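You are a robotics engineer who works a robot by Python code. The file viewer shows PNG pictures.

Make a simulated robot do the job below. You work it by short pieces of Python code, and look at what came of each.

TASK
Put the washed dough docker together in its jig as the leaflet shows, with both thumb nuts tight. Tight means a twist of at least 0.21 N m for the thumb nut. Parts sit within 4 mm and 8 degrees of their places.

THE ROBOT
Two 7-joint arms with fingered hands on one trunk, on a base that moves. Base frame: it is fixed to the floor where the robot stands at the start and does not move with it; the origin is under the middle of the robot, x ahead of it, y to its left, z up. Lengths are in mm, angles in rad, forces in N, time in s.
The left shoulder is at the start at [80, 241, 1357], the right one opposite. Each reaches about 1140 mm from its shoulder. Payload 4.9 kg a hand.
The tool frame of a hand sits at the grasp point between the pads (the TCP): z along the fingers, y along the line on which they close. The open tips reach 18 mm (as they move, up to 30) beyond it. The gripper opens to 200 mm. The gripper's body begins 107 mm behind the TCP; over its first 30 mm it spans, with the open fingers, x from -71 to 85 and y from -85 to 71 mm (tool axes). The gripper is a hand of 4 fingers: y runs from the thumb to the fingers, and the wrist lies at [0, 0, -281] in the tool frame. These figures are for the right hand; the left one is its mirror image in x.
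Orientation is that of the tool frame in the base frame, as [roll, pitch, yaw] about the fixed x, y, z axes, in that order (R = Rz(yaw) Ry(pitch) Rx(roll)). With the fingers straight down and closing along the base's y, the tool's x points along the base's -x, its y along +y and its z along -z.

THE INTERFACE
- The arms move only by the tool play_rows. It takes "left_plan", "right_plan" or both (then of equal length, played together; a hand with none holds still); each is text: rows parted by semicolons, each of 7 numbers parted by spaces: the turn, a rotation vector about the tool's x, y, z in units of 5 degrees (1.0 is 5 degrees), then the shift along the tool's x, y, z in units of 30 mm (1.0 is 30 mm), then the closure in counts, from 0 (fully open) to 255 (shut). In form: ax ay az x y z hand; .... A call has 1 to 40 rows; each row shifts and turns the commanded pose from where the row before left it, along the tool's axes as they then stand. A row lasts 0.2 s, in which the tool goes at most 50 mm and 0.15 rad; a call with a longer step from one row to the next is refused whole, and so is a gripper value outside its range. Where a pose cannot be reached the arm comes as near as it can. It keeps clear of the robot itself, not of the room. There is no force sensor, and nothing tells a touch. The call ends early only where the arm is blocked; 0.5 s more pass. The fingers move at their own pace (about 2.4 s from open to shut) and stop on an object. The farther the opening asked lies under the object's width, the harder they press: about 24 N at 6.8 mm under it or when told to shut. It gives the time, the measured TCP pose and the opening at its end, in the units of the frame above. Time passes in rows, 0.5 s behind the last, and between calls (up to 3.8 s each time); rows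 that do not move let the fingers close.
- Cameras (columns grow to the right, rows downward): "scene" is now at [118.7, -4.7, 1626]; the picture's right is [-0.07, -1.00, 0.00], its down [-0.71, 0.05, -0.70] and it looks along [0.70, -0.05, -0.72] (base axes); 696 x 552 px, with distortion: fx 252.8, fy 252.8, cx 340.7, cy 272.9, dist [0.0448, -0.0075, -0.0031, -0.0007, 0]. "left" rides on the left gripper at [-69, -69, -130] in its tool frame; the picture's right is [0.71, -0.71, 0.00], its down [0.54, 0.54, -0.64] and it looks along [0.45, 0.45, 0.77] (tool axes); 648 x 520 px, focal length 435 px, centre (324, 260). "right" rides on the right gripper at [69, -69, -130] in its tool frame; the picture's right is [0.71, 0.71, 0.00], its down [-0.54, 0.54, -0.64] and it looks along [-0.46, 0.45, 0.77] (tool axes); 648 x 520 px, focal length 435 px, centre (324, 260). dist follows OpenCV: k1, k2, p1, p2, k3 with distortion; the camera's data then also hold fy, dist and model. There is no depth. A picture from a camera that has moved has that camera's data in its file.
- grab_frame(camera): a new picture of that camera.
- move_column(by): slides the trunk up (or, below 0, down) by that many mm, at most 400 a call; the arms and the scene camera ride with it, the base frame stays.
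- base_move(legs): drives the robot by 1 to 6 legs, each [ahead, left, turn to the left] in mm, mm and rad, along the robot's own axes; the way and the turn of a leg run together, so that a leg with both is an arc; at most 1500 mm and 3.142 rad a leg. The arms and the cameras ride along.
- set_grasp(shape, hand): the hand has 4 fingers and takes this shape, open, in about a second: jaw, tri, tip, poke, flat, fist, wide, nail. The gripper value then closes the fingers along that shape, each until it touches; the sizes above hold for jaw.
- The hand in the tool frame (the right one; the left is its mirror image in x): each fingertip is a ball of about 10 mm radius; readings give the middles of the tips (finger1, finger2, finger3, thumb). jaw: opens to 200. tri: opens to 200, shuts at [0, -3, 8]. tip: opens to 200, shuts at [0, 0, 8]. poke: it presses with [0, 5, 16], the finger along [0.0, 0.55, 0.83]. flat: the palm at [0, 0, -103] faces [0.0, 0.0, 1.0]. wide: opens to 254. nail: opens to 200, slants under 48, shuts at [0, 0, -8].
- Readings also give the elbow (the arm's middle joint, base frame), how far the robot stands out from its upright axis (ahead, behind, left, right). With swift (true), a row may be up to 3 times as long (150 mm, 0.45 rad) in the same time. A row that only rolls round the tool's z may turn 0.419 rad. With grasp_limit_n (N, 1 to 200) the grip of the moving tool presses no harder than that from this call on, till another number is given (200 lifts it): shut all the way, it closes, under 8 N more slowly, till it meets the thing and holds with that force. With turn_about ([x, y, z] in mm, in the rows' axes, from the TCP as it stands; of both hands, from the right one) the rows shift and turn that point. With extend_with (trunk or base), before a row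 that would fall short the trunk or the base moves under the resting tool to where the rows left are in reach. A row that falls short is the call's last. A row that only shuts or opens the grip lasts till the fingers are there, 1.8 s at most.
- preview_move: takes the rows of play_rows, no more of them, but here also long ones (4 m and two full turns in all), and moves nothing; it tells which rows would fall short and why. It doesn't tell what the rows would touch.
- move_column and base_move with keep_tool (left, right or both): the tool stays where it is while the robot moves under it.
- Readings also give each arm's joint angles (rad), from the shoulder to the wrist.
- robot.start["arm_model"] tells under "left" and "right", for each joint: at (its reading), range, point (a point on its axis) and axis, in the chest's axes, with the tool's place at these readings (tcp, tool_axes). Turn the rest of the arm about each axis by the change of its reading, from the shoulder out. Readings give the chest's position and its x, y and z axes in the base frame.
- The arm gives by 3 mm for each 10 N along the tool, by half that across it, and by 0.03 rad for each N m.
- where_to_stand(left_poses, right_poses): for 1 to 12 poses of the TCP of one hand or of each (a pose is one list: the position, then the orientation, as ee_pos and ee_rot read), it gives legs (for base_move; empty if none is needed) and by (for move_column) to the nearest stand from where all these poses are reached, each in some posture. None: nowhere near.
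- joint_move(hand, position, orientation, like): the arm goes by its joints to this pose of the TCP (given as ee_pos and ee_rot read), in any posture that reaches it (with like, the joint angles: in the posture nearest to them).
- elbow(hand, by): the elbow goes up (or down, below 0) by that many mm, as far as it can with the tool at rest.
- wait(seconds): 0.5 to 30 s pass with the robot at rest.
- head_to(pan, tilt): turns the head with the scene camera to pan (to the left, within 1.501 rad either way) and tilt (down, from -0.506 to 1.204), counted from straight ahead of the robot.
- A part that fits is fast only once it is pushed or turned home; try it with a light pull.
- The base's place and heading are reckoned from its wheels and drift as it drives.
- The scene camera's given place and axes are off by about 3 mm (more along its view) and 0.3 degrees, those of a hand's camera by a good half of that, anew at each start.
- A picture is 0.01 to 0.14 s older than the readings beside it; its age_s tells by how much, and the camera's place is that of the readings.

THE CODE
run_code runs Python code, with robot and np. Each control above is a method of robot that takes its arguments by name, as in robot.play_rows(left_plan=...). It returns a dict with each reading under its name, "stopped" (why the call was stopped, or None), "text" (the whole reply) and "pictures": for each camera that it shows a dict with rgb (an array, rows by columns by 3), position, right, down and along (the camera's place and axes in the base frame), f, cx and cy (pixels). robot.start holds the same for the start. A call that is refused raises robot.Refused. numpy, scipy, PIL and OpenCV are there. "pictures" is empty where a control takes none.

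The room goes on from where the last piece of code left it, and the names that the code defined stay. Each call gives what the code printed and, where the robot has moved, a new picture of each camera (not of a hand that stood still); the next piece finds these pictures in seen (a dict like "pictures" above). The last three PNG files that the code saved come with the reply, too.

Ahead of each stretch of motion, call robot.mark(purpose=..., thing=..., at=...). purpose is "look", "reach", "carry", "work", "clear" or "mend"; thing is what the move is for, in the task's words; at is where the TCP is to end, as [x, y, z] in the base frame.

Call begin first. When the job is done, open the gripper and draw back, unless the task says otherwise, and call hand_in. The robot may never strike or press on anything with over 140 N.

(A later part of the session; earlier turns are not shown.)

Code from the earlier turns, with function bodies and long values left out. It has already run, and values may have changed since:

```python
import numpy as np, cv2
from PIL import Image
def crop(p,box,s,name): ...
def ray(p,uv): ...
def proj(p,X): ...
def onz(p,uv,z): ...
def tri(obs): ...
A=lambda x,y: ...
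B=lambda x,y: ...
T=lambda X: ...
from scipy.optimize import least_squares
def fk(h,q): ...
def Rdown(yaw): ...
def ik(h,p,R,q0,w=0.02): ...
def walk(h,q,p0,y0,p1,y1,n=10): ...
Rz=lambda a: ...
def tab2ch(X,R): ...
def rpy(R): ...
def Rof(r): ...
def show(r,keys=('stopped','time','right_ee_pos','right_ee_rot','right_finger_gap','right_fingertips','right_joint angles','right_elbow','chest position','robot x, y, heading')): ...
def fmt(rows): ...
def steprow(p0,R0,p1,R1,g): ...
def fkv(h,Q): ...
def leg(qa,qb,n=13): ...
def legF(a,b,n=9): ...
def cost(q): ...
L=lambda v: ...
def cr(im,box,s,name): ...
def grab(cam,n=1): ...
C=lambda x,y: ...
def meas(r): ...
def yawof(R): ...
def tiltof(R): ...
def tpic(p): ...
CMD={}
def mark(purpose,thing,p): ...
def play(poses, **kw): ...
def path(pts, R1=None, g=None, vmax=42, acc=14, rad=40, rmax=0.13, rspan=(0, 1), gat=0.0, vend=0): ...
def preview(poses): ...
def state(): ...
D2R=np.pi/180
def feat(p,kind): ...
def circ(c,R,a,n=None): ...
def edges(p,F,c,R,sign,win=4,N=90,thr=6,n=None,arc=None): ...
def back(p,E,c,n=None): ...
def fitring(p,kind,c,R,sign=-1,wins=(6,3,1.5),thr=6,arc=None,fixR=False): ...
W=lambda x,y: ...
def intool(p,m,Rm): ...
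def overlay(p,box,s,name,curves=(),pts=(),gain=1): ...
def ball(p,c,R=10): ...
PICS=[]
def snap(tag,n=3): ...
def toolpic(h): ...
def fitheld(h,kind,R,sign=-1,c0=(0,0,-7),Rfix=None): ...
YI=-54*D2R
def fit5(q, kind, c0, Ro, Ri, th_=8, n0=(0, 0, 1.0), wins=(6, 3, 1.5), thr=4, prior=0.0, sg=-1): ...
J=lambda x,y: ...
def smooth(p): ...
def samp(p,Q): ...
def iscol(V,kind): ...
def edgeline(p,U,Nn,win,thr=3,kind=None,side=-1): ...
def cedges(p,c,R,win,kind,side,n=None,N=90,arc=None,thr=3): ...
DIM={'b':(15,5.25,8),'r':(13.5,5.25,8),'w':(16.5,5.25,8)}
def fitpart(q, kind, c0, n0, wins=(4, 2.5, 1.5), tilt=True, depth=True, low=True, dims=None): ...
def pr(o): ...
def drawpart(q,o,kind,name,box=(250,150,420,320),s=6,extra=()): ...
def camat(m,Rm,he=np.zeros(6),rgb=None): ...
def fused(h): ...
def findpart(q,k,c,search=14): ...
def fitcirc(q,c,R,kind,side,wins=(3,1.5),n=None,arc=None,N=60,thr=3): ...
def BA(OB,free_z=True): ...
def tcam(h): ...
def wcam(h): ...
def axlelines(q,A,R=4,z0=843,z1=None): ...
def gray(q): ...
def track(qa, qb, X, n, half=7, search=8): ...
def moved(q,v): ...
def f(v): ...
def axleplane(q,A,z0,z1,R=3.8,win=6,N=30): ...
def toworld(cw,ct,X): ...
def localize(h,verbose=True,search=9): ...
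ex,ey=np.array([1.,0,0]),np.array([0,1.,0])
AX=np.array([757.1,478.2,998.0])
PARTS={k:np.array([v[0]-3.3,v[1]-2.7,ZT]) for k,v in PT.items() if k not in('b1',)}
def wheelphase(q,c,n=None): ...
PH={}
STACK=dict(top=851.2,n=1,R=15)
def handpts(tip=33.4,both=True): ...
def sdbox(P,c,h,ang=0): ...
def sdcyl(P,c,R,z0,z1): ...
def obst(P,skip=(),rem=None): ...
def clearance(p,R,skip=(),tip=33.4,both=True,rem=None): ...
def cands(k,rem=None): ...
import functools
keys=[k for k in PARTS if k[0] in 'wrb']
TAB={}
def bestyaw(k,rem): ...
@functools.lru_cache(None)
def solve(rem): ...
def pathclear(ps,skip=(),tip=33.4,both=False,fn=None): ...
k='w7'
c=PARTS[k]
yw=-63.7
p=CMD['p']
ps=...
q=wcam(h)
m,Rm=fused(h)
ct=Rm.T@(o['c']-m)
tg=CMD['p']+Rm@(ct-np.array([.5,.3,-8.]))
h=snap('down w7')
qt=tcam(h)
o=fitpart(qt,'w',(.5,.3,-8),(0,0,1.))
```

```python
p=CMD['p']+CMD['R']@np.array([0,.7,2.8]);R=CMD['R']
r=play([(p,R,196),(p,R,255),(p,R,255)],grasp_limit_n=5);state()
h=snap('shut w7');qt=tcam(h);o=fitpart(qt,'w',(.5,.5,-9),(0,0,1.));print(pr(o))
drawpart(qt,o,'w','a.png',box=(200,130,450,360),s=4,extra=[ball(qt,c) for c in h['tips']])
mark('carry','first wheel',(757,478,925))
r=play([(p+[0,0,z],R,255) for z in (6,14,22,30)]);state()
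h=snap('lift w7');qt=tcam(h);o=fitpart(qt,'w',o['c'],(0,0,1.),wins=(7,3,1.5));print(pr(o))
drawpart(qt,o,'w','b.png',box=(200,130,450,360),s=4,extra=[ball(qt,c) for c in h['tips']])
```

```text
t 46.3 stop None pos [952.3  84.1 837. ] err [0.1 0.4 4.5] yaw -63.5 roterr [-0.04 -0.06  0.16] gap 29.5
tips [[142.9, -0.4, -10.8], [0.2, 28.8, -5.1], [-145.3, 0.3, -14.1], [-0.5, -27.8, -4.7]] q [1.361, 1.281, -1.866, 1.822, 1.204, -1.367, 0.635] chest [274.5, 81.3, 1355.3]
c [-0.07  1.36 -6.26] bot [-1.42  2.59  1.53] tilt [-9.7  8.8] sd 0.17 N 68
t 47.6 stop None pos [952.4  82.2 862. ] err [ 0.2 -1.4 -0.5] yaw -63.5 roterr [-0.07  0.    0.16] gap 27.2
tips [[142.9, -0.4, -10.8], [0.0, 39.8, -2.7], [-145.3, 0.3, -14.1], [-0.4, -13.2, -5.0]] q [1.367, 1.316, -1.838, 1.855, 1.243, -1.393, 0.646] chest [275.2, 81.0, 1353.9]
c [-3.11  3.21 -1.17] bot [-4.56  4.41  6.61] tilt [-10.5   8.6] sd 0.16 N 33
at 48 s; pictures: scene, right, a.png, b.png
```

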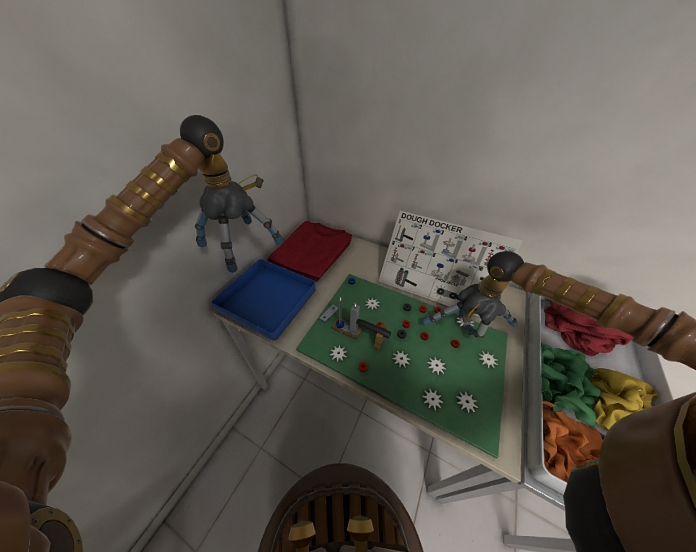

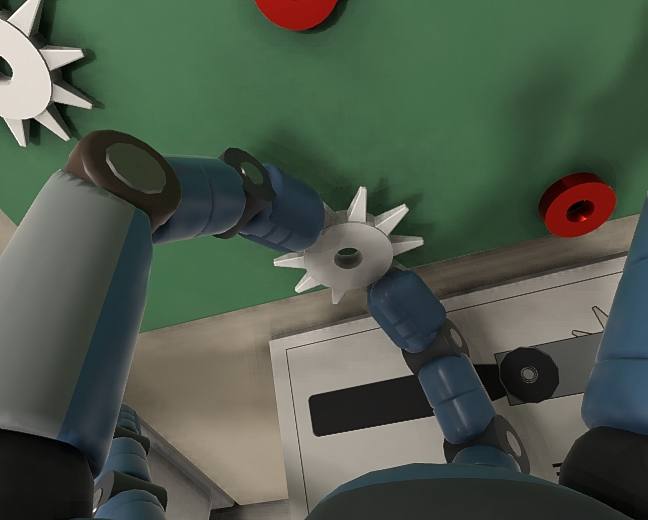

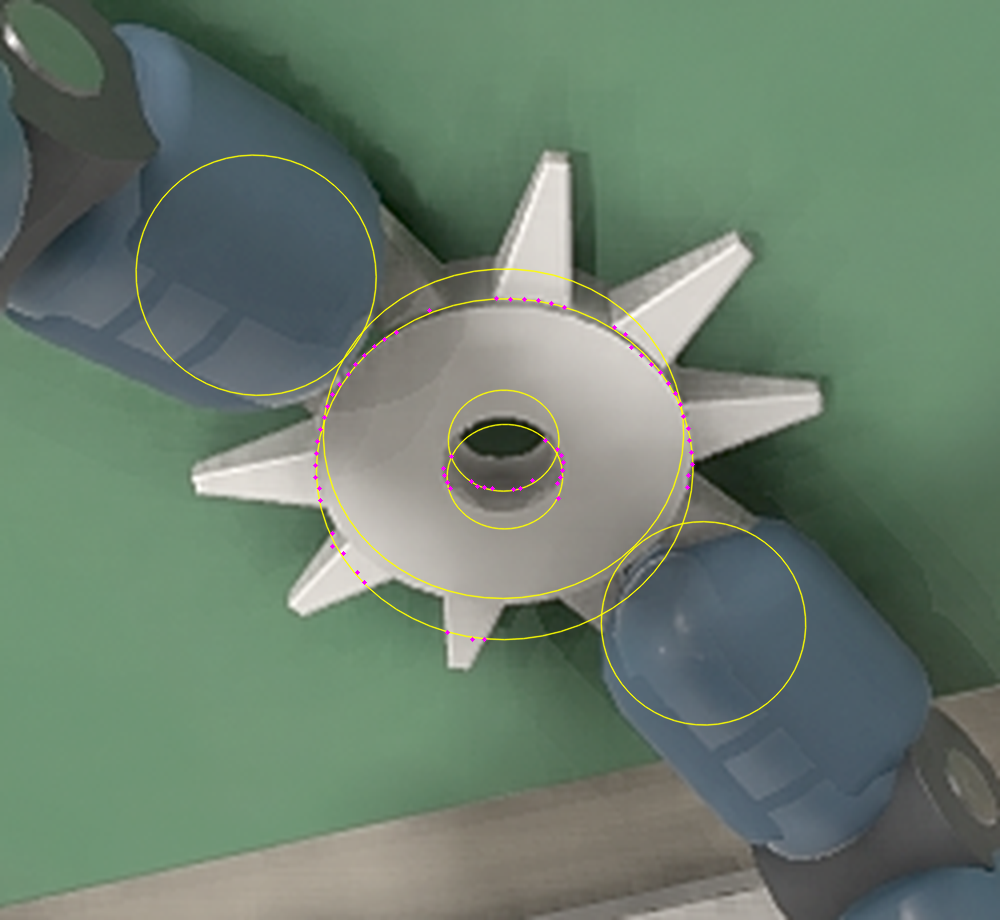

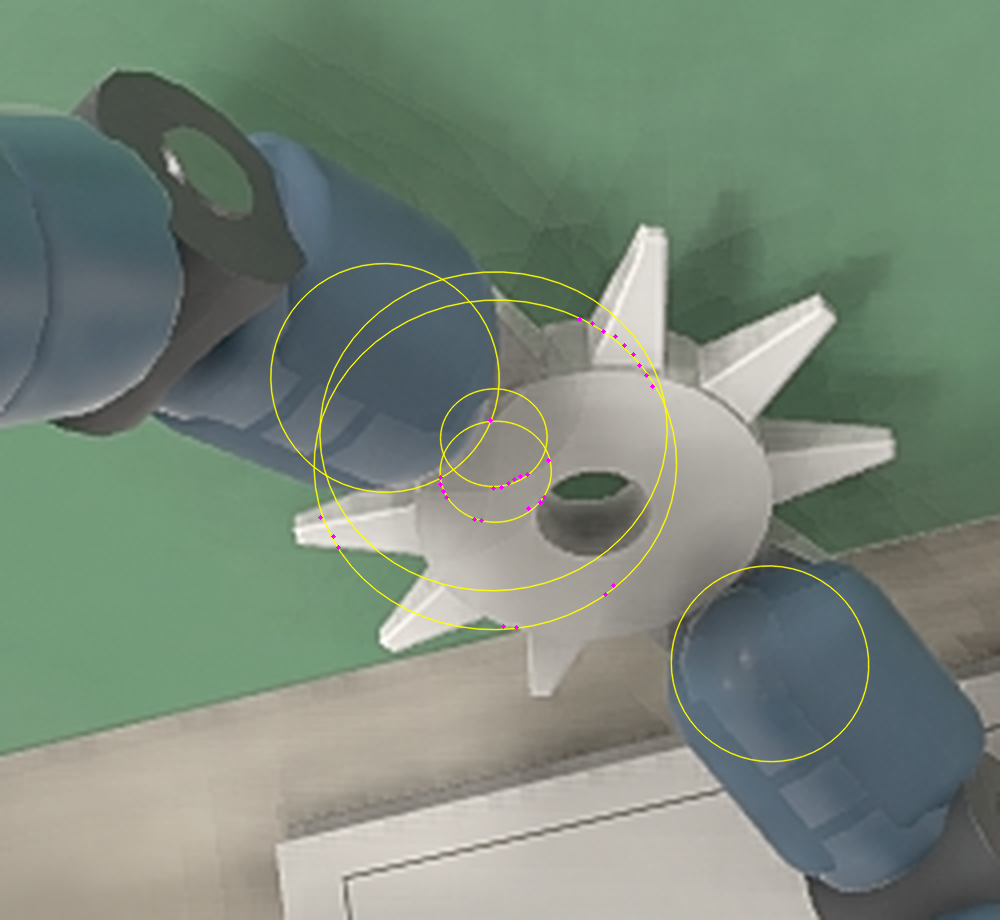

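```python
def findheld(qt,kind,guess):
    best=None
    for dz in(0,-3,3):
      for dx,dy in((0,0),(2,0),(-2,0),(0,2),(0,-2)):
        try:o=fitpart(qt,kind,np.array(guess,float)+[dx,dy,dz],(0,0,1.),wins=(5,3,2,1.3))
        except Exception:continue
        if best is None or o['N']>best['N']:best=o
        if best['N']>118:return best
    return best
DIM['w']=(17.0,5.25,8)
o=findheld(qt,'w',(0,13,-3));print(pr(o))
r=robot.wait(seconds=1.0);CMD['r']=r;print(r['time'],r['right_finger_gap']);state()
h=snap('wait w7');qt=tcam(h);o=findheld(qt,'w',o['c']);print(pr(o))
drawpart(qt,o,'w','b.png',box=(200,130,450,360),s=4,extra=[ball(qt,c) for c in h['tips']])
```

```text
c [ 0.91 12.4  -3.07] bot [ 0.92 11.99  4.92] tilt [ 0.  -2.9] sd 0.12 N 134
48.6 24.7
tips [[143.2, 0.0, -9.5], [-0.6, 41.3, -2.9], [-144.8, -0.5, -12.5], [-0.3, -11.8, -4.7]] q [1.367, 1.316, -1.838, 1.855, 1.243, -1.393, 0.646] chest [275.1, 81.0, 1353.9]
c [ 0.96 14.58 -3.32] bot [ 0.99 14.45  4.68] tilt [ 0.2 -0.9] sd 0.12 N 138
at 49 s; pictures: scene, b.png
```

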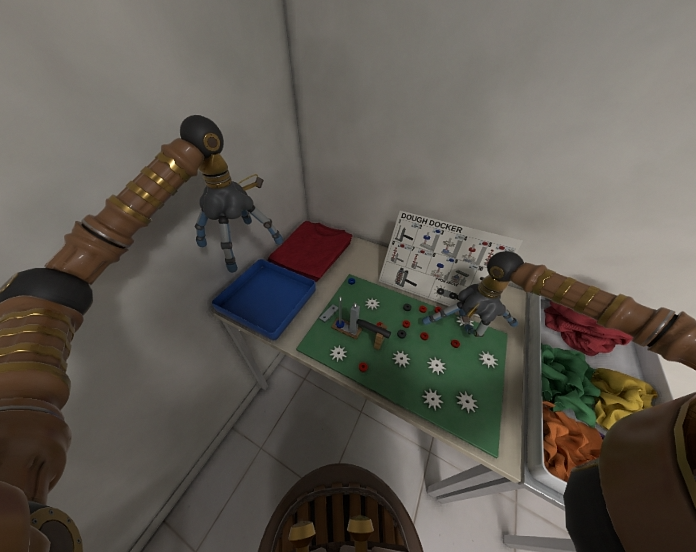

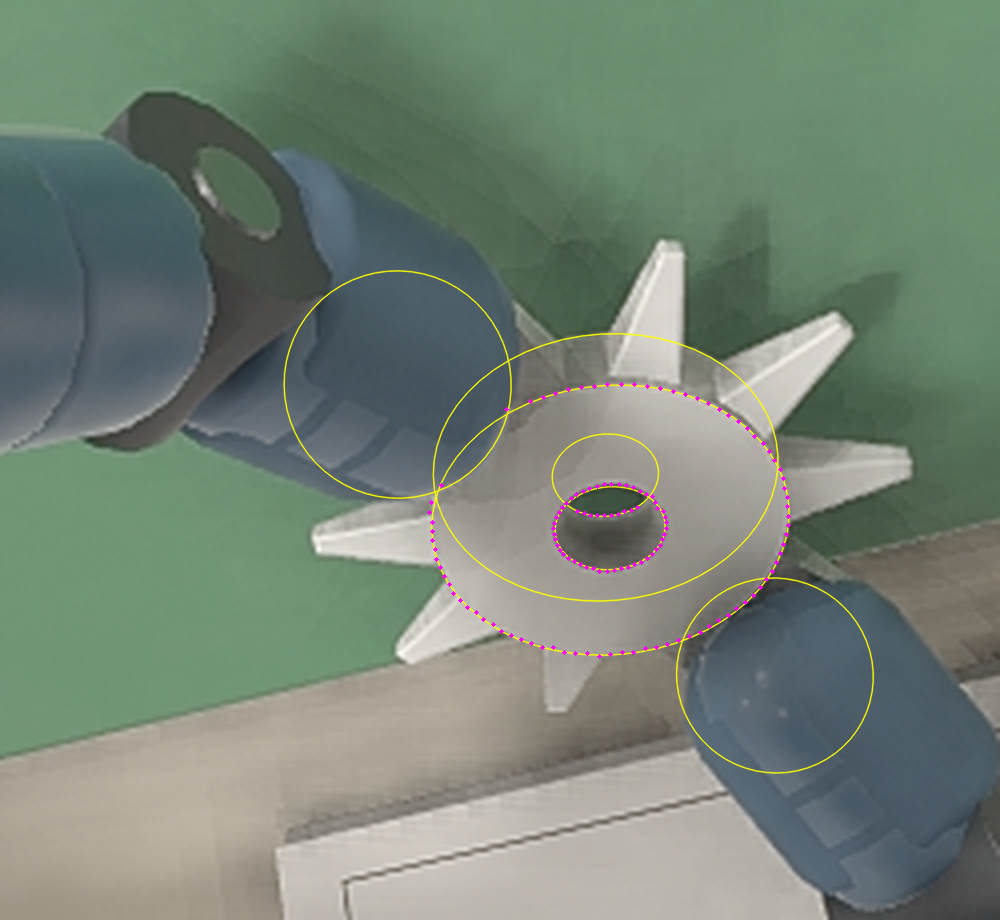

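```python
del PARTS['w7']
OFF=np.array([.7,1.6,-1.2])
def carry_to_axle(ct,zb,yaw=YI,via=None,zc=1032,vmax=44):
    R=Rdown(yaw);tg=AX-R@np.array([ct[0],ct[1],zb])-OFF+[0,0,9]
    p=CMD['p'];d=(tg-p)*[1,1,0];Ld=np.linalg.norm(d);d/=Ld
    pts=via or [p+[0,0,45]+d*5,np.r_[(tg-d*min(130,Ld*.55))[:2],zc]]
    return path(list(pts)+[np.r_[tg[:2],zc],tg],R,rad=45,vmax=vmax,acc=13,rspan=(.08,.8))
ps=carry_to_axle((1,15.5),4.7)
print(len(ps),pathclear(ps,skip=('axle',)),preview(ps),clearance(ps[-1][0]*[1,1,0]+[0,0,925],ps[-1][1],('axle',)))
r=play(ps);state()
def overaxle(kind,guess,tag,A=None,name='a.png'):
    A=AX if A is None else A
    h=snap(tag);qt=tcam(h);o=findheld(qt,kind,guess);cw=localize(h)
    bot=toworld(cw,qt,o['bot']);mid=toworld(cw,qt,(o['c']+o['bot'])/2)
    print(pr(o));print('true-cmd',(toworld(cw,qt,(0,0,0))-CMD['p']).round(1),'axle-bot',(A-bot).round(2),'axle-mid',(A-mid).round(2))
    drawpart(qt,o,kind,name,box=(220,50,440,330),s=3.5,extra=axlelines(cw,A,z0=STACK['top']))
    return h,o,cw,bot,mid
h,o,cw,bot,mid=overaxle('w',(1,15.5,-3.3),'axle w7')
```

```text
15 (8.8, 'stud', array([ 840.,  290., 1003.])) every row is in reach
right fingertips at the last pose, as now bent (base frame): [[843.0, 256.0, 1021.0], [912.0, 124.0, 1014.0], [900.0, -27.0, 1025.0], [859.0, 113.0, 1015.0]] (17.3, 'post')
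t 52.6 stop None pos [ 745.   467.2 1008.4] err [ 0.6  0.5 -4.5] yaw -54.0 roterr [ 0.04  0.14 -0.03] gap 25.0
tips [[122.5, 0.2, 5.2], [-0.6, 41.3, -2.9], [-120.9, -0.2, 2.8], [0.4, -11.4, -4.4]] q [0.559, 1.405, -1.587, 1.937, 1.407, -1.613, 1.304] chest [276.8, 82.8, 1354.8]
loc [-0.18  1.3  -2.36] [ 0.07 -0.2   0.03] inl (26, 7) of 27 med 0.12
c [ 0.78 15.63 -3.17] bot [ 0.8  15.3   4.83] tilt [ 0.1 -2.4] sd 0.12 N 126
true-cmd [ 0.4  1.8 -4.4] axle-bot [ 0.29  0.07 -5.7 ] axle-mid [ 0.15 -0.01 -9.7 ]
at 53 s; pictures: scene, right, a.png
```

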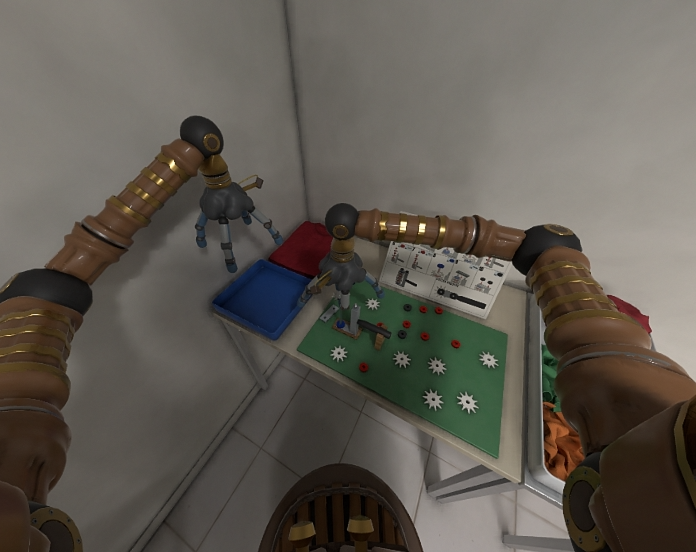

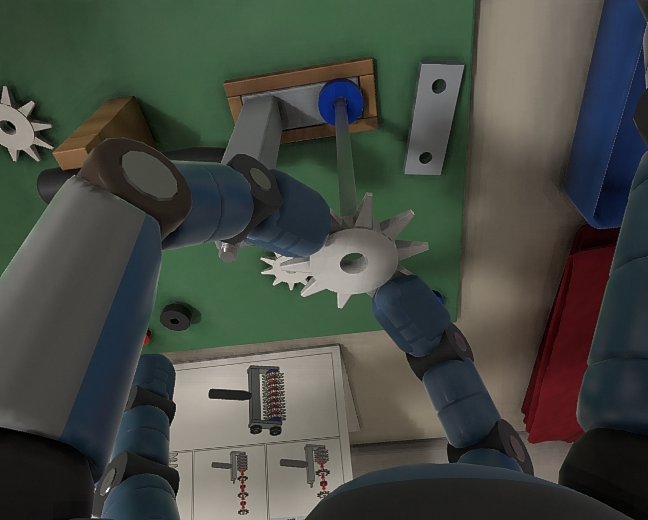

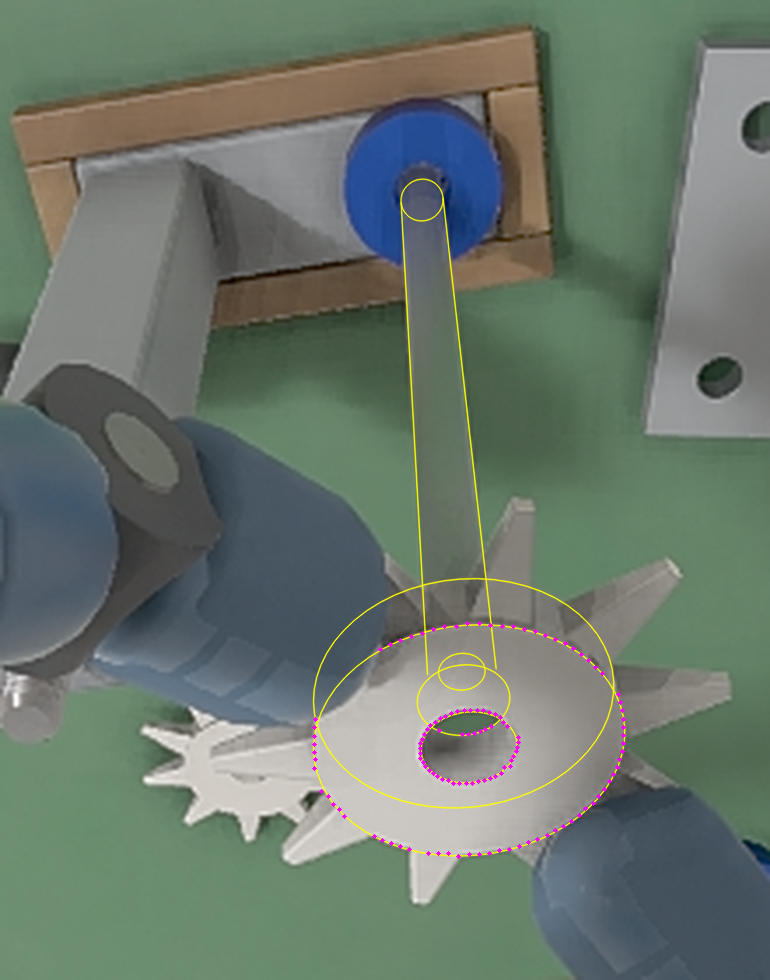

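```python
def slide_down(d,ztrue,zoff,vmax=22):
    p=CMD['p']+np.array([d[0],d[1],0]);R=CMD['R'];g=CMD['g'];zend=ztrue-zoff
    zs=[p[2]-1,p[2]-4,p[2]-9,p[2]-16] if np.hypot(*d[:2])>.8 else [p[2]-3,p[2]-8,p[2]-15]
    zs=[z for z in zs if z>zend+3];rest=zs[-1]-zend
    for n in range(1,20):
        v=np.array([min(vmax,13+8*i,8*(n-i)-2) for i in range(n)],float)
        if v.sum()>=rest:break
    zs+=list(zs[-1]-np.cumsum(v)*rest/v.sum())
    return play([(np.r_[p[:2],z],R,g) for z in zs])
OFF=toworld(cw,tcam(h),(0,0,0))-CMD['p']
r=slide_down(AX-mid,925,OFF[2]);state()
h=snap('low w7');o=findheld(tcam(h),'w',o['c']);print(pr(o))
drawpart(tcam(h),o,'w','a.png',box=(200,60,450,440),s=2.5)
```

```text
t 54.6 stop None pos [745.1 467.9 929.2] err [ 0.5  1.2 -0.2] yaw -54.0 roterr [ 0.04  0.14 -0.03] gap 25.2
tips [[122.5, 0.2, 5.2], [-0.6, 41.3, -2.9], [-120.9, -0.2, 2.8], [0.4, -11.4, -4.4]] q [0.56, 1.321, -1.698, 1.892, 1.29, -1.527, 1.279] chest [276.8, 82.3, 1356.5]
c [ 1.1  15.39 -3.6 ] bot [ 1.15 15.    4.39] tilt [ 0.4 -2.7] sd 0.16 N 94
at 55 s; pictures: scene, right, a.png
```

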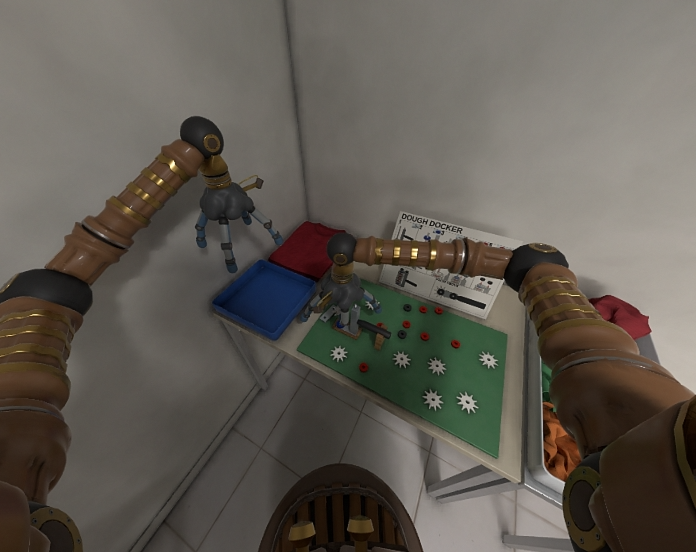

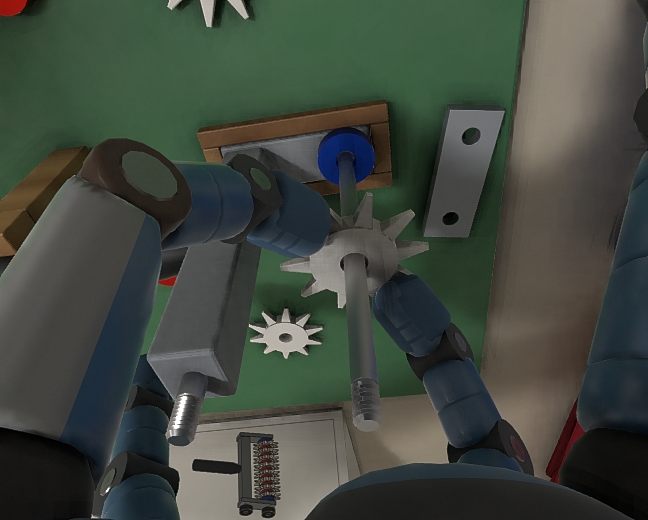

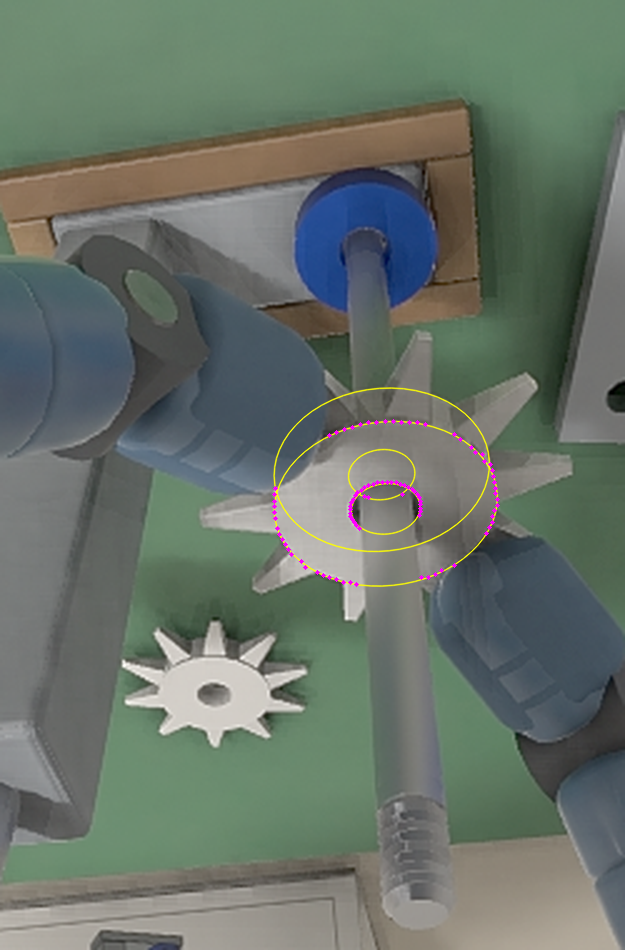

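```python
def handpts_jaw(tip=30):
    out=[]
    pr_=54+(tip-24)*.45
    J_=[(tip,8,11),(tip,-20,12),(pr_,-52,15),(52,-120,19)]
    for ax in(0,1):
      for s in(1,-1):
        for (r0_,z0,w0),(r1_,z1,w1) in zip(J_[:-1],J_[1:]):
            for t in np.linspace(0,1,6):
                v=np.zeros(3);v[ax]=s*(r0_+(r1_-r0_)*t);v[2]=z0+(z1-z0)*t;out.append((*v,w0+(w1-w0)*t,0))
    H=handpts();return np.r_[np.array(out),H[H[:,4]==2]]
def clear_jaw(p,R,skip=(),tip=30,both=None):
    H=handpts_jaw(tip);P=np.array(p)+H[:,:3]@R.T;D=obst(P,skip)
    k=min(D,key=lambda k:(D[k]-H[:,3]).min());return round(float((D[k]-H[:,3]).min()),1),k
p=CMD['p'].copy()
mark('clear','first wheel',(p[0],p[1],1040))
r=robot.set_grasp(shape='jaw',hand='right');CMD['r']=r;CMD['g']=0;print(r['time'],r['stopped']);state()
h=snap('rel w7');cw=localize(h);o=findpart(cw,'w',np.array([*AX[:2],859.]));print(pr(fitpart(cw,'w',o['c'],(0,0,-1.))),wheelphase(cw,o['c']))
overlay(h,(200,60,450,260),4,'a.png',gain=1.4)
STACK.update(top=859,n=2)
k='r2';c=PARTS[k]
ps=path([(p[0],p[1],1062),(c[0]-20,c[1]+110,1035),(c[0],c[1],935),(c[0],c[1],888)],Rdown(-54*D2R),g=201,gat=.2,rad=30,vmax=44,acc=14)
print(len(ps),[round(x[0][2]) for x in ps],[x[2] for x in ps],pathclear(ps,tip=110,fn=clear_jaw,skip=('r3','w7','w8','r6','leaflet')),preview(ps))
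```

```text
55.5 None
tips [[110.1, 0.0, 7.4], [-0.1, 105.3, 9.2], [-110.2, 0.2, 7.4], [0.1, -105.3, 10.1]] q [0.562, 1.321, -1.698, 1.892, 1.29, -1.527, 1.279] chest [276.8, 82.3, 1356.4]
loc [ 0.21  0.46 -1.15] [ 0.16 -0.19  0.02] inl (13, 6) of 15 med 0.19
c [756.47 478.71 858.84] bot [756.47 478.79 850.84] tilt [-0.   0.5] sd 0.16 N 112 (np.float64(16.927039453415127), np.float64(0.6071904916001627))
17 [939, 961, 997, 1039, 1059, 1055, 1051, 1047, 1043, 1039, 1030, 1006, 978, 951, 920, 897, 888] [0, 0, 0, 0, 201, 201, 201, 201, 201, 201, 201, 201, 201, 201, 201, 201, 201] (20.1, 'post', array([745., 467., 932.])) every row is in reach
right fingertips at the last pose, as now bent (base frame): [[818.0, -165.0, 879.0], [942.0, -252.0, 878.0], [861.0, -381.0, 880.0], [736.0, -294.0, 877.0]]
at 56 s; pictures: scene, right, a.png
```

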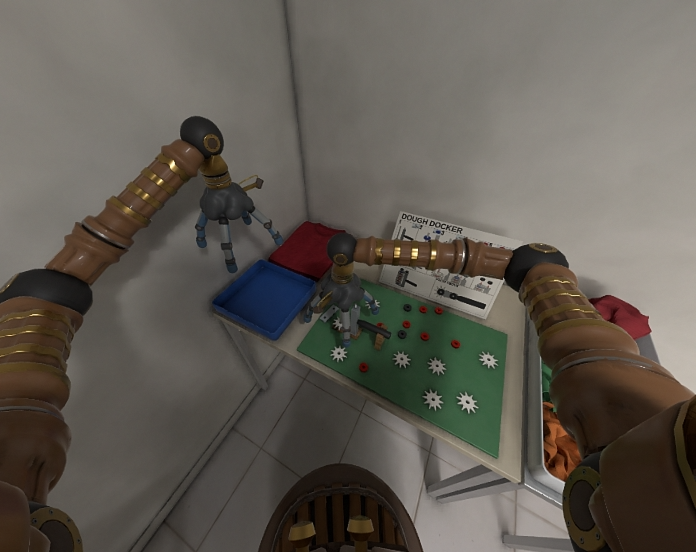

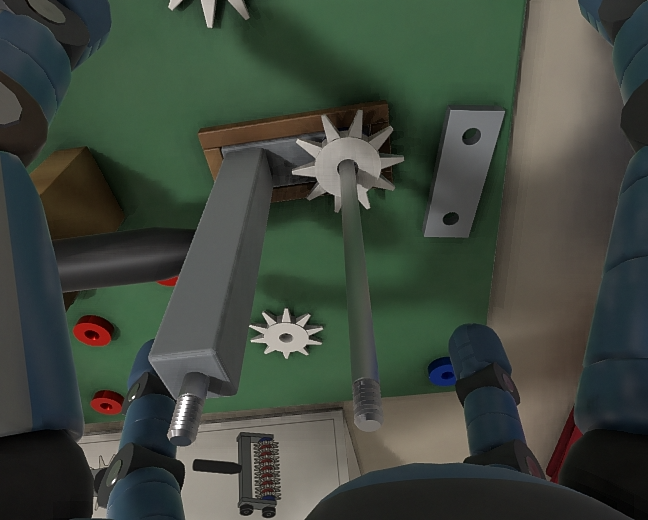

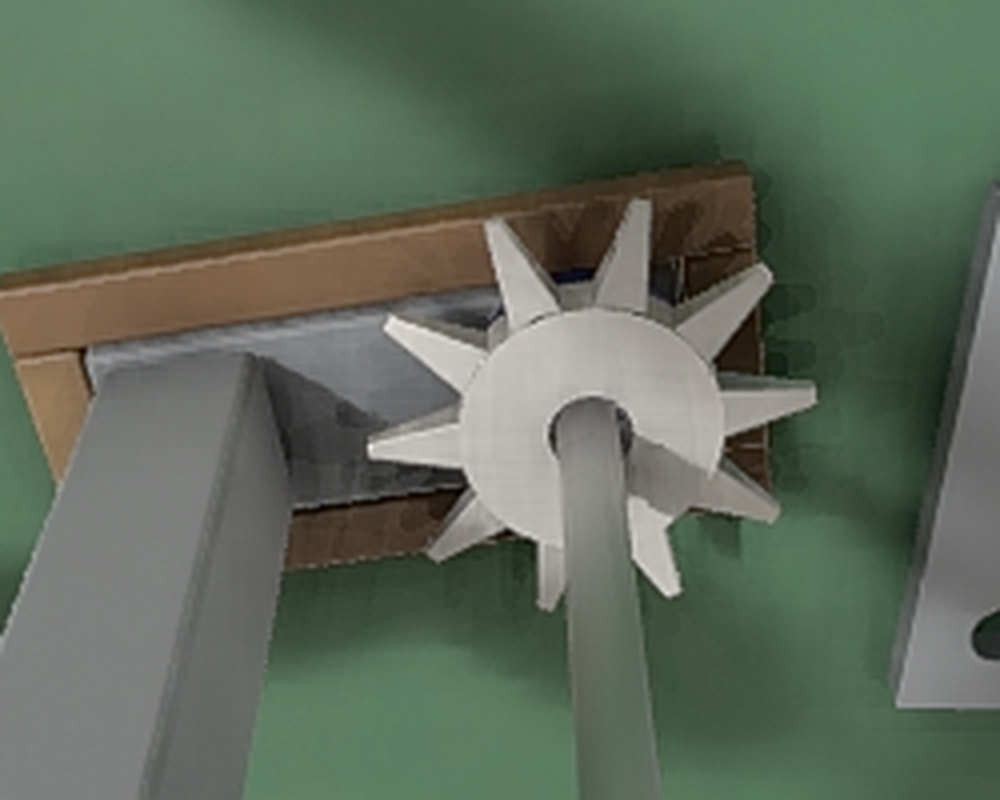

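```python
mark('reach','first red spacer',(c[0],c[1],852))
r=play(ps);state()
h=snap('hov r2');q=wcam(h);o=findpart(q,k,c);print(pr(o),'|',pr(fitpart(q,'r',o['c'],(0,0,-1.),tilt=False)))
qt=tcam(h)
overlay(h,(0,60,648,520),2,'a.png',[ball(qt,c_) for c_ in h['tips']],gain=1.4)
```

```text
t 60.0 stop None pos [876.9 100.9 885.6] err [ 0.   0.3 -2.4] yaw -53.9 roterr [-0.05  0.07  0.08] gap 42.7
tips [[30.7, -0.1, 8.2], [-0.3, 30.3, 8.4], [-30.1, -0.2, 8.1], [0.4, -30.8, 8.7]] q [1.422, 1.311, -1.854, 2.079, 1.201, -1.457, 0.639] chest [276.1, 80.1, 1355.7]
c [874.65 100.56 843.62] bot [874.65 100.56 835.62] tilt [ 0. -0.] sd 0.11 N 177 | c [874.62 100.56 843.67] bot [874.62 100.56 835.67] tilt [ 0. -0.] sd 0.11 N 177
at 60 s; pictures: scene, right, a.png
```

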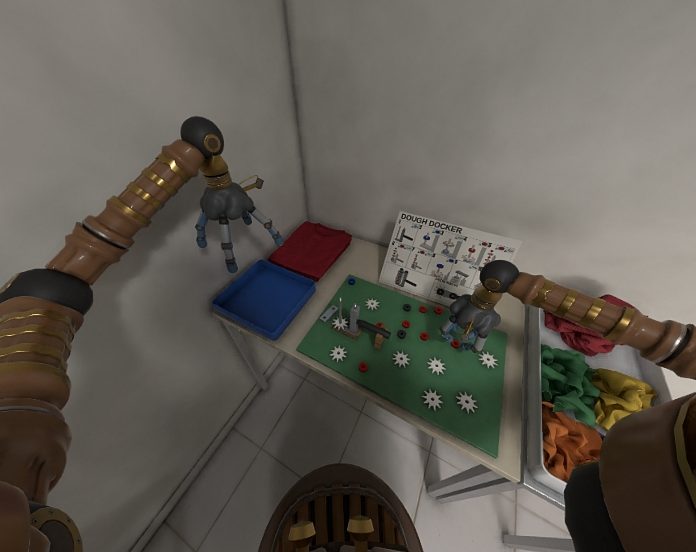

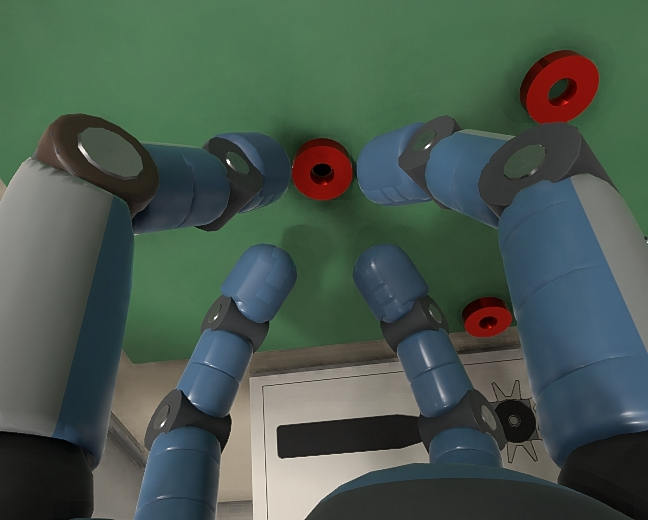

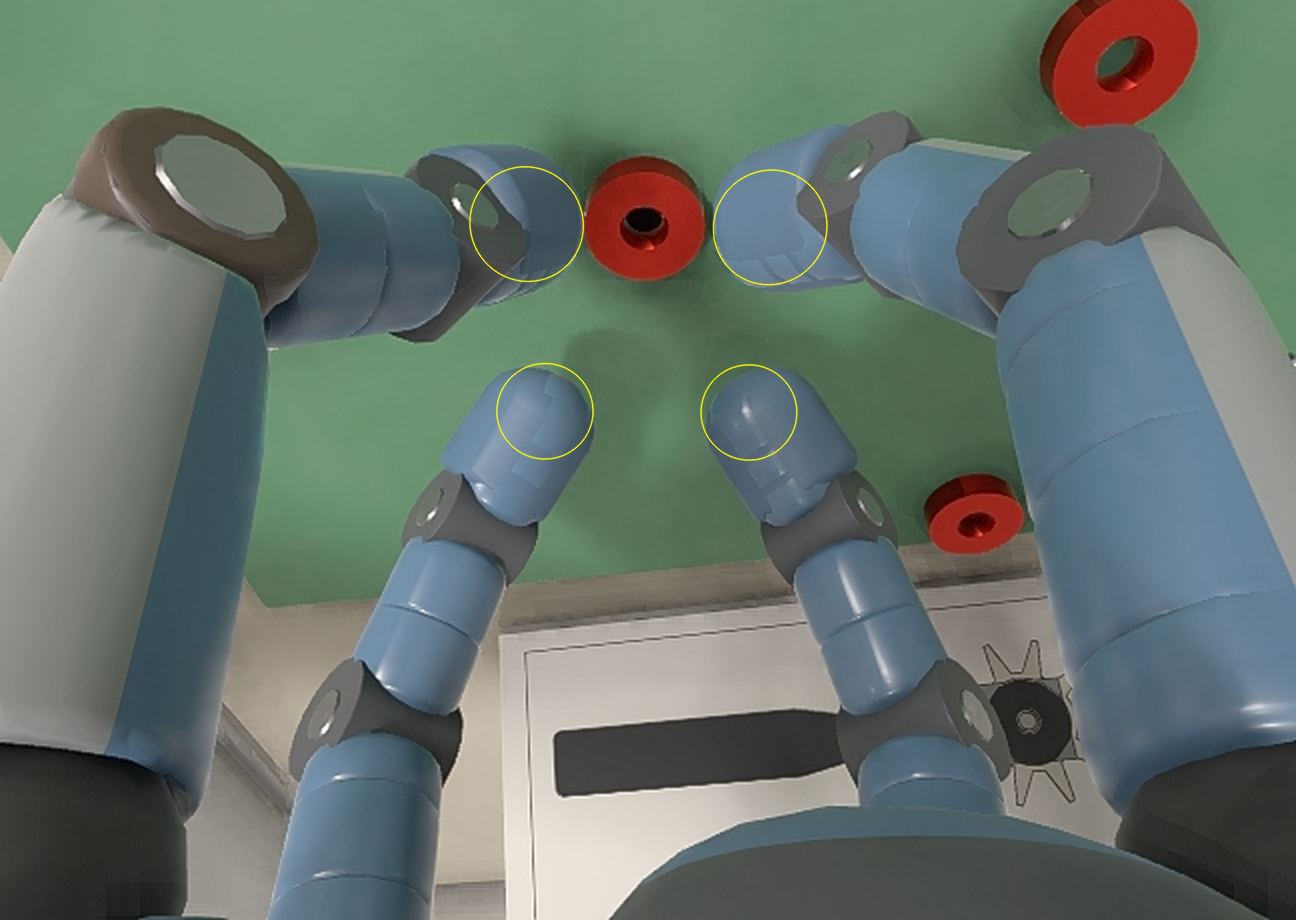

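```python
for n,u,nn,off in [('f2 dip',(437,311),ex,11),('f2 pip',(488,416),ex,13),('th dip',(237,162),ex,11),('th pip',(110,152),ex,13),('f3 dip',(215,311),ey,-11),('f3 pip',(161,416),ey,-13),('f1 dip',(425,139),ey,-11),('f1 pip',(525,162),ey,-13)]:
    print(n,back(qt,np.array([u],float),nn*off,nn)[0])
ct=fitpart(qt,'r',toworld(qt,q,o['c']),(0,0,1.),tilt=False)['c'];print(ct)
tg=CMD['p']+CMD['R']@(ct-np.array([.6,.2,9.3]));print(tg)
r=play(path([tg+[0,0,16],tg],vmax=14,acc=6,rad=8)+[(tg,CMD['R'],255)],grasp_limit_n=5);state()
h=snap('shut r2');qt=tcam(h);o=findheld(qt,'r',(.6,.2,9.3));print(pr(o))
drawpart(qt,o,'r','a.png',box=(200,110,450,340),s=4,extra=[ball(qt,c_) for c_ in h['tips']])
mark('carry','first red spacer',(757,478,925))
p=CMD['p'];R=CMD['R']
r=play([(p+[0,0,z],R,255) for z in (5,12,20)]);state()
h=snap('lift r2');qt=tcam(h);o=findheld(qt,'r',o['c']);print(pr(o))
drawpart(qt,o,'r','b.png',box=(200,110,450,340),s=4,extra=[ball(qt,c_) for c_ in h['tips']])
```

```text
f2 dip [11.   53.62 -9.61]
f2 pip [ 13.    66.12 -51.11]
th dip [ 11.   -45.37 -18.42]
th pip [ 13.   -71.16 -52.42]
f3 dip [-48.35 -11.   -13.32]
f3 pip [-63.19 -13.   -52.49]
f1 dip [ 51.88 -11.   -13.21]
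f1 pip [ 68.65 -13.   -52.74]
[ 1.08 -2.   43.33]
[874.78  99.62 853.97]
t 62.8 stop None pos [874.3  99.4 855.5] err [-0.5 -0.2  1.5] yaw -53.9 roterr [ 0.01 -0.02  0.08] gap 17.2
tips [[14.9, -0.3, 7.1], [-0.4, 15.9, 6.4], [-16.7, -1.9, 6.9], [-0.1, -14.1, 6.3]] q [1.428, 1.272, -1.899, 2.051, 1.148, -1.429, 0.627] chest [275.9, 80.5, 1355.8]
c [-0.41 -0.16 13.11] bot [-0.31  0.05 21.11] tilt [0.7 1.5] sd 0.12 N 34
t 63.8 stop None pos [875.2 100.3 873. ] err [ 0.4  0.7 -1. ] yaw -53.9 roterr [-0.05  0.07  0.08] gap 16.5
tips [[14.9, -1.3, 6.5], [-0.4, 15.1, 6.6], [-17.1, -1.3, 7.2], [-0.1, -14.1, 6.3]] q [1.426, 1.302, -1.874, 2.073, 1.183, -1.443, 0.639] chest [275.7, 81.0, 1354.5]
c [-0.54 -1.33 14.1 ] bot [-0.08 -0.46 22.04] tilt [3.3 6.2] sd 0.14 N 29
at 64 s; pictures: scene, right, a.png, b.png
```

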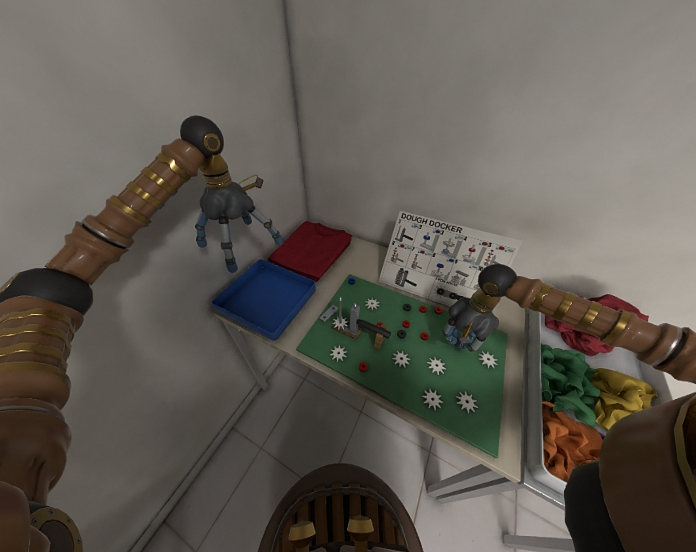

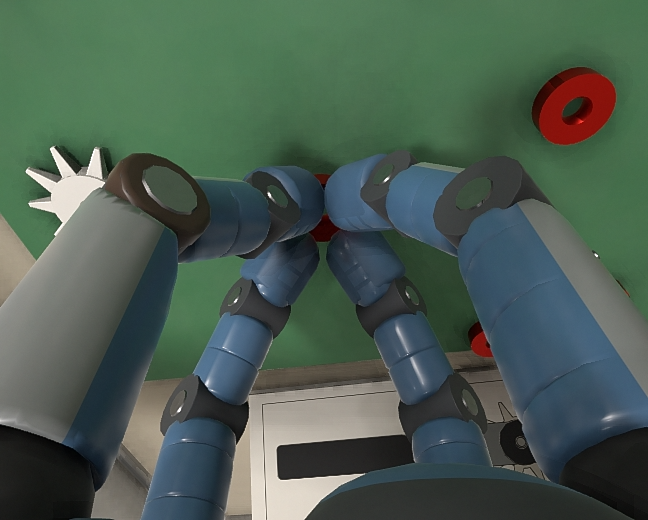

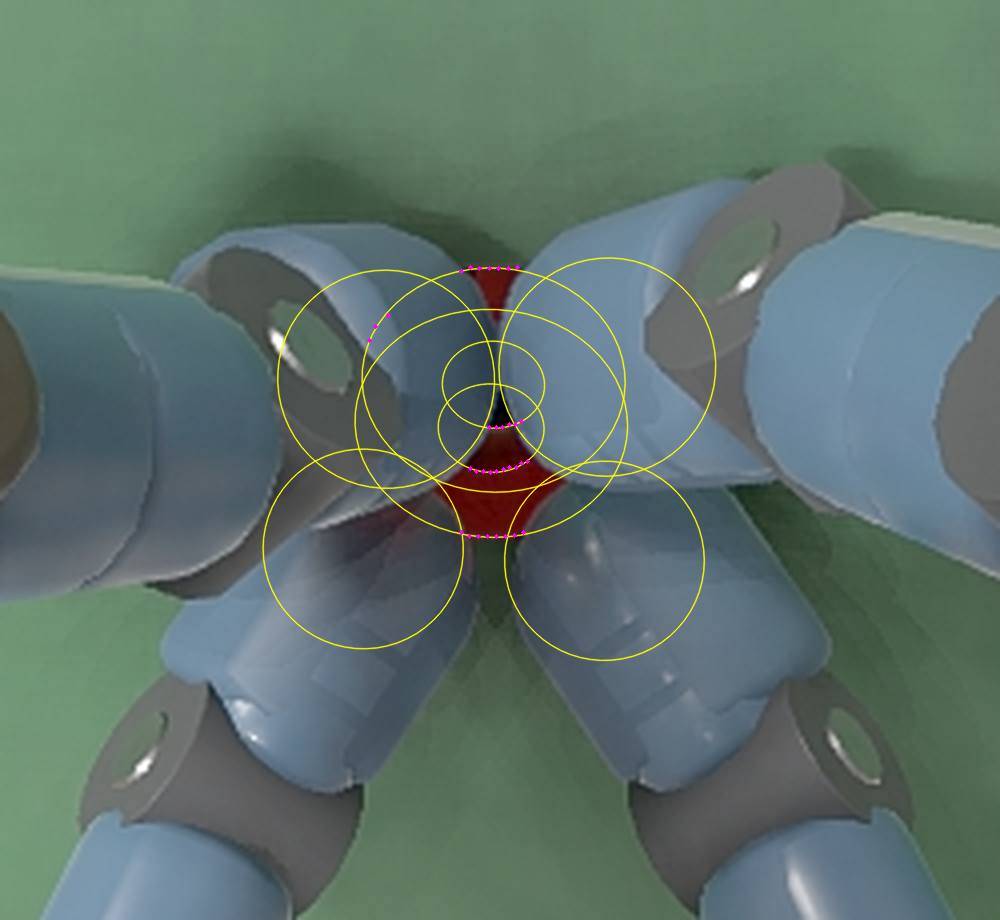

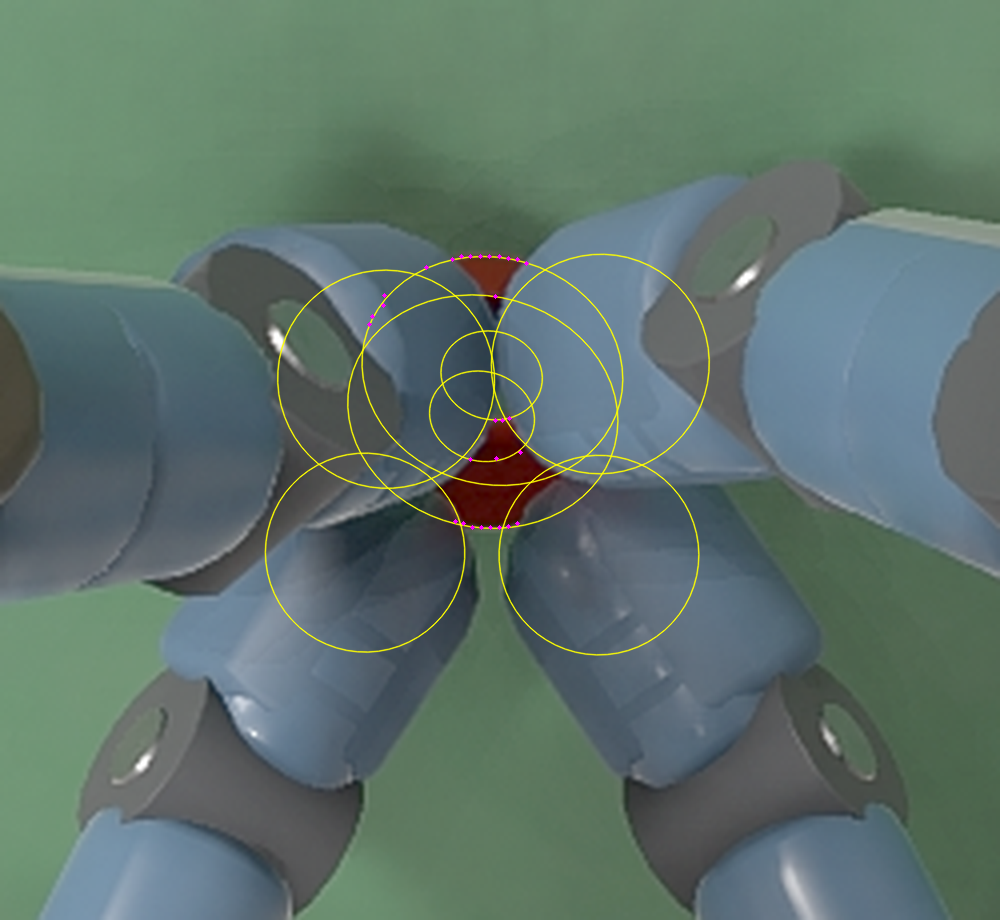

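```python
hl=h
r=robot.wait(seconds=1.5);CMD['r']=r;print(r['time'],r['right_finger_gap']);state()
h=snap('wait r2');qt=tcam(h)
def column(h,u=324):
    a=h['rgb'][160:260,u-1:u+2].mean(1);m=(a[:,0]>1.8*a[:,1]);ii=np.where(m)[0]+160;return (ii.min(),ii.max()) if len(ii) else None
print([column(x) for x in PICS[-3:]])
ims=[]
for x in PICS[-3:]:
    overlay(x,(280,155,370,260),5,'t.png',gain=1.9);ims.append(np.array(Image.open('t.png')))
import os;os.remove('t.png')
Image.fromarray(np.hstack(ims)).save('a.png')
```

```text
65.3 16.5
tips [[14.9, -1.3, 6.5], [-0.4, 15.1, 6.6], [-17.1, -1.3, 7.2], [-0.1, -14.1, 6.3]] q [1.426, 1.302, -1.874, 2.072, 1.183, -1.443, 0.639] chest [275.8, 81.0, 1354.6]
[(np.int64(177), np.int64(244)), (np.int64(174), np.int64(240)), (np.int64(174), np.int64(240))]
at 65 s; pictures: scene, a.png
```

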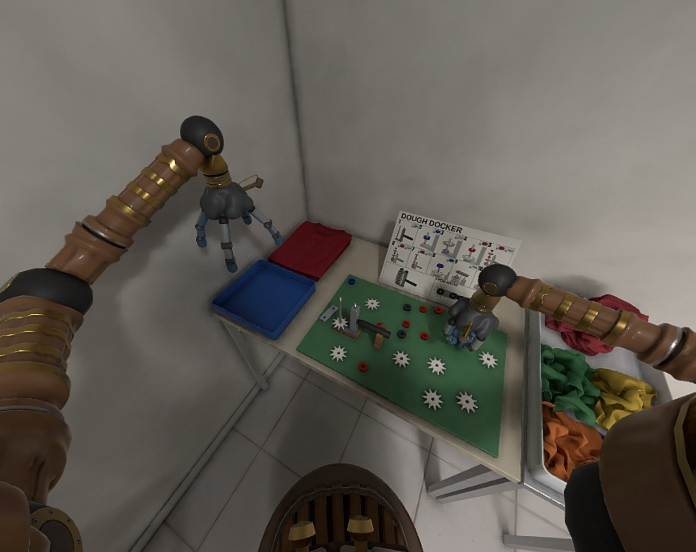

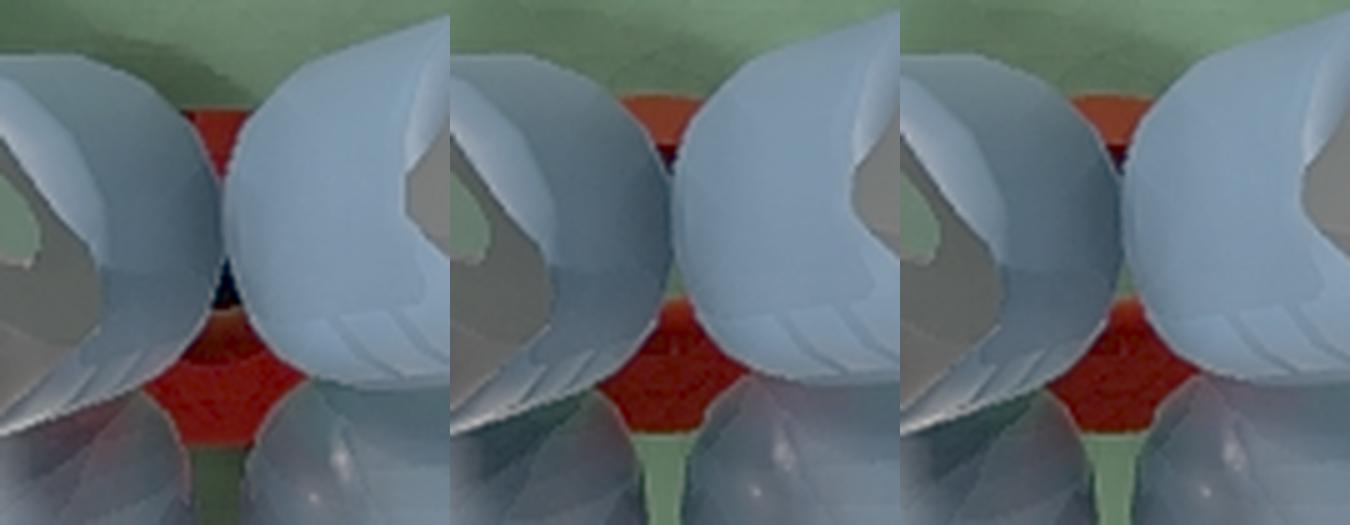

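```python
def handpts_jaw(tip=30):
    out=[]
    J_=[(tip,8,11),(tip+20,-13,12.5),(66+(tip-30.5)*.7,-52,15),(52,-120,19)]
    for ax in(0,1):
      for s in(1,-1):
        for (r0_,z0,w0),(r1_,z1,w1) in zip(J_[:-1],J_[1:]):
            for t in np.linspace(0,1,6):
                v=np.zeros(3);v[ax]=s*(r0_+(r1_-r0_)*t);v[2]=z0+(z1-z0)*t;out.append((*v,w0+(w1-w0)*t,0))
    H=handpts();return np.r_[np.array(out),H[H[:,4]==2]]
def sliver(h,kind='r',c0=(0,0,14),draw='a.png'):
    qt=tcam(h);Ro,Ri,Th=DIM[kind];I=smooth(qt)
    redn=lambda V:iscol(V,kind) if kind!='r' else (V[...,0]>1.5*V[...,1])&(V[...,0]>1.8*V[...,2])
    m=redn(I[150:270,300:350]);cols=[u for u in range(300,350) if m[:,u-300].any()]
    top=[];far=[]
    for u in cols:
        vv=np.where(m[:,u-300])[0]+150
        for v,lst,sg in((vv.min(),top,-1),(vv.max(),far,1)):
            o_=I[int(v+sg*3),u]
            if o_[1]>o_[2]*1.08 or not (o_[2]>o_[0]*1.12):
                E,_=edgeline(qt,np.array([[u,v+sg*.5]],float),np.array([[0,sg]],float),1.5)
                if len(E) and ((sg<0 and v<200) or (sg>0 and v>220)):lst.append(E[0])
    top=np.array(top).reshape(-1,2);far=np.array(far).reshape(-1,2)
    tp=h['tips'];cf=np.array([(tp[0,0]+tp[2,0])/2,(tp[1,1]+tp[3,1])/2])
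    def f(v):
        return np.r_[(np.linalg.norm(back(qt,top,v+[0,0,Th])-v-[0,0,Th],axis=1)-Ro)/.12,(np.linalg.norm(back(qt,far,v)-v,axis=1)-Ro)/.12,(v[:2]-cf)/.8]
    s=least_squares(f,np.array(c0,float),loss='soft_l1');c=s.x
    o=dict(c=c,n=np.array([0,0,1.]),bot=c+[0,0,Th],sd=float(np.std(s.fun[:-2])*.12),N=len(top)+len(far),E=np.r_[top,far])
    print('fingers centre',cf,'n',len(top),len(far))
    if draw:drawpart(qt,o,kind,draw,box=(280,155,370,260),s=9)
    return o
print(pr(sliver(PICS[-3],draw=None)));o=sliver(h);print(pr(o))
```

```text
fingers centre [-0.9  0.9] n 11 27
c [-1.14 -0.13 14.09] bot [-1.14 -0.13 22.09] tilt [0. 0.] sd 1.40 N 38
fingers centre [-1.1  0.5] n 15 30
c [-0.54 -6.39  8.8 ] bot [-0.54 -6.39 16.8 ] tilt [0. 0.] sd 1.08 N 45
at 65 s; pictures: a.png
```

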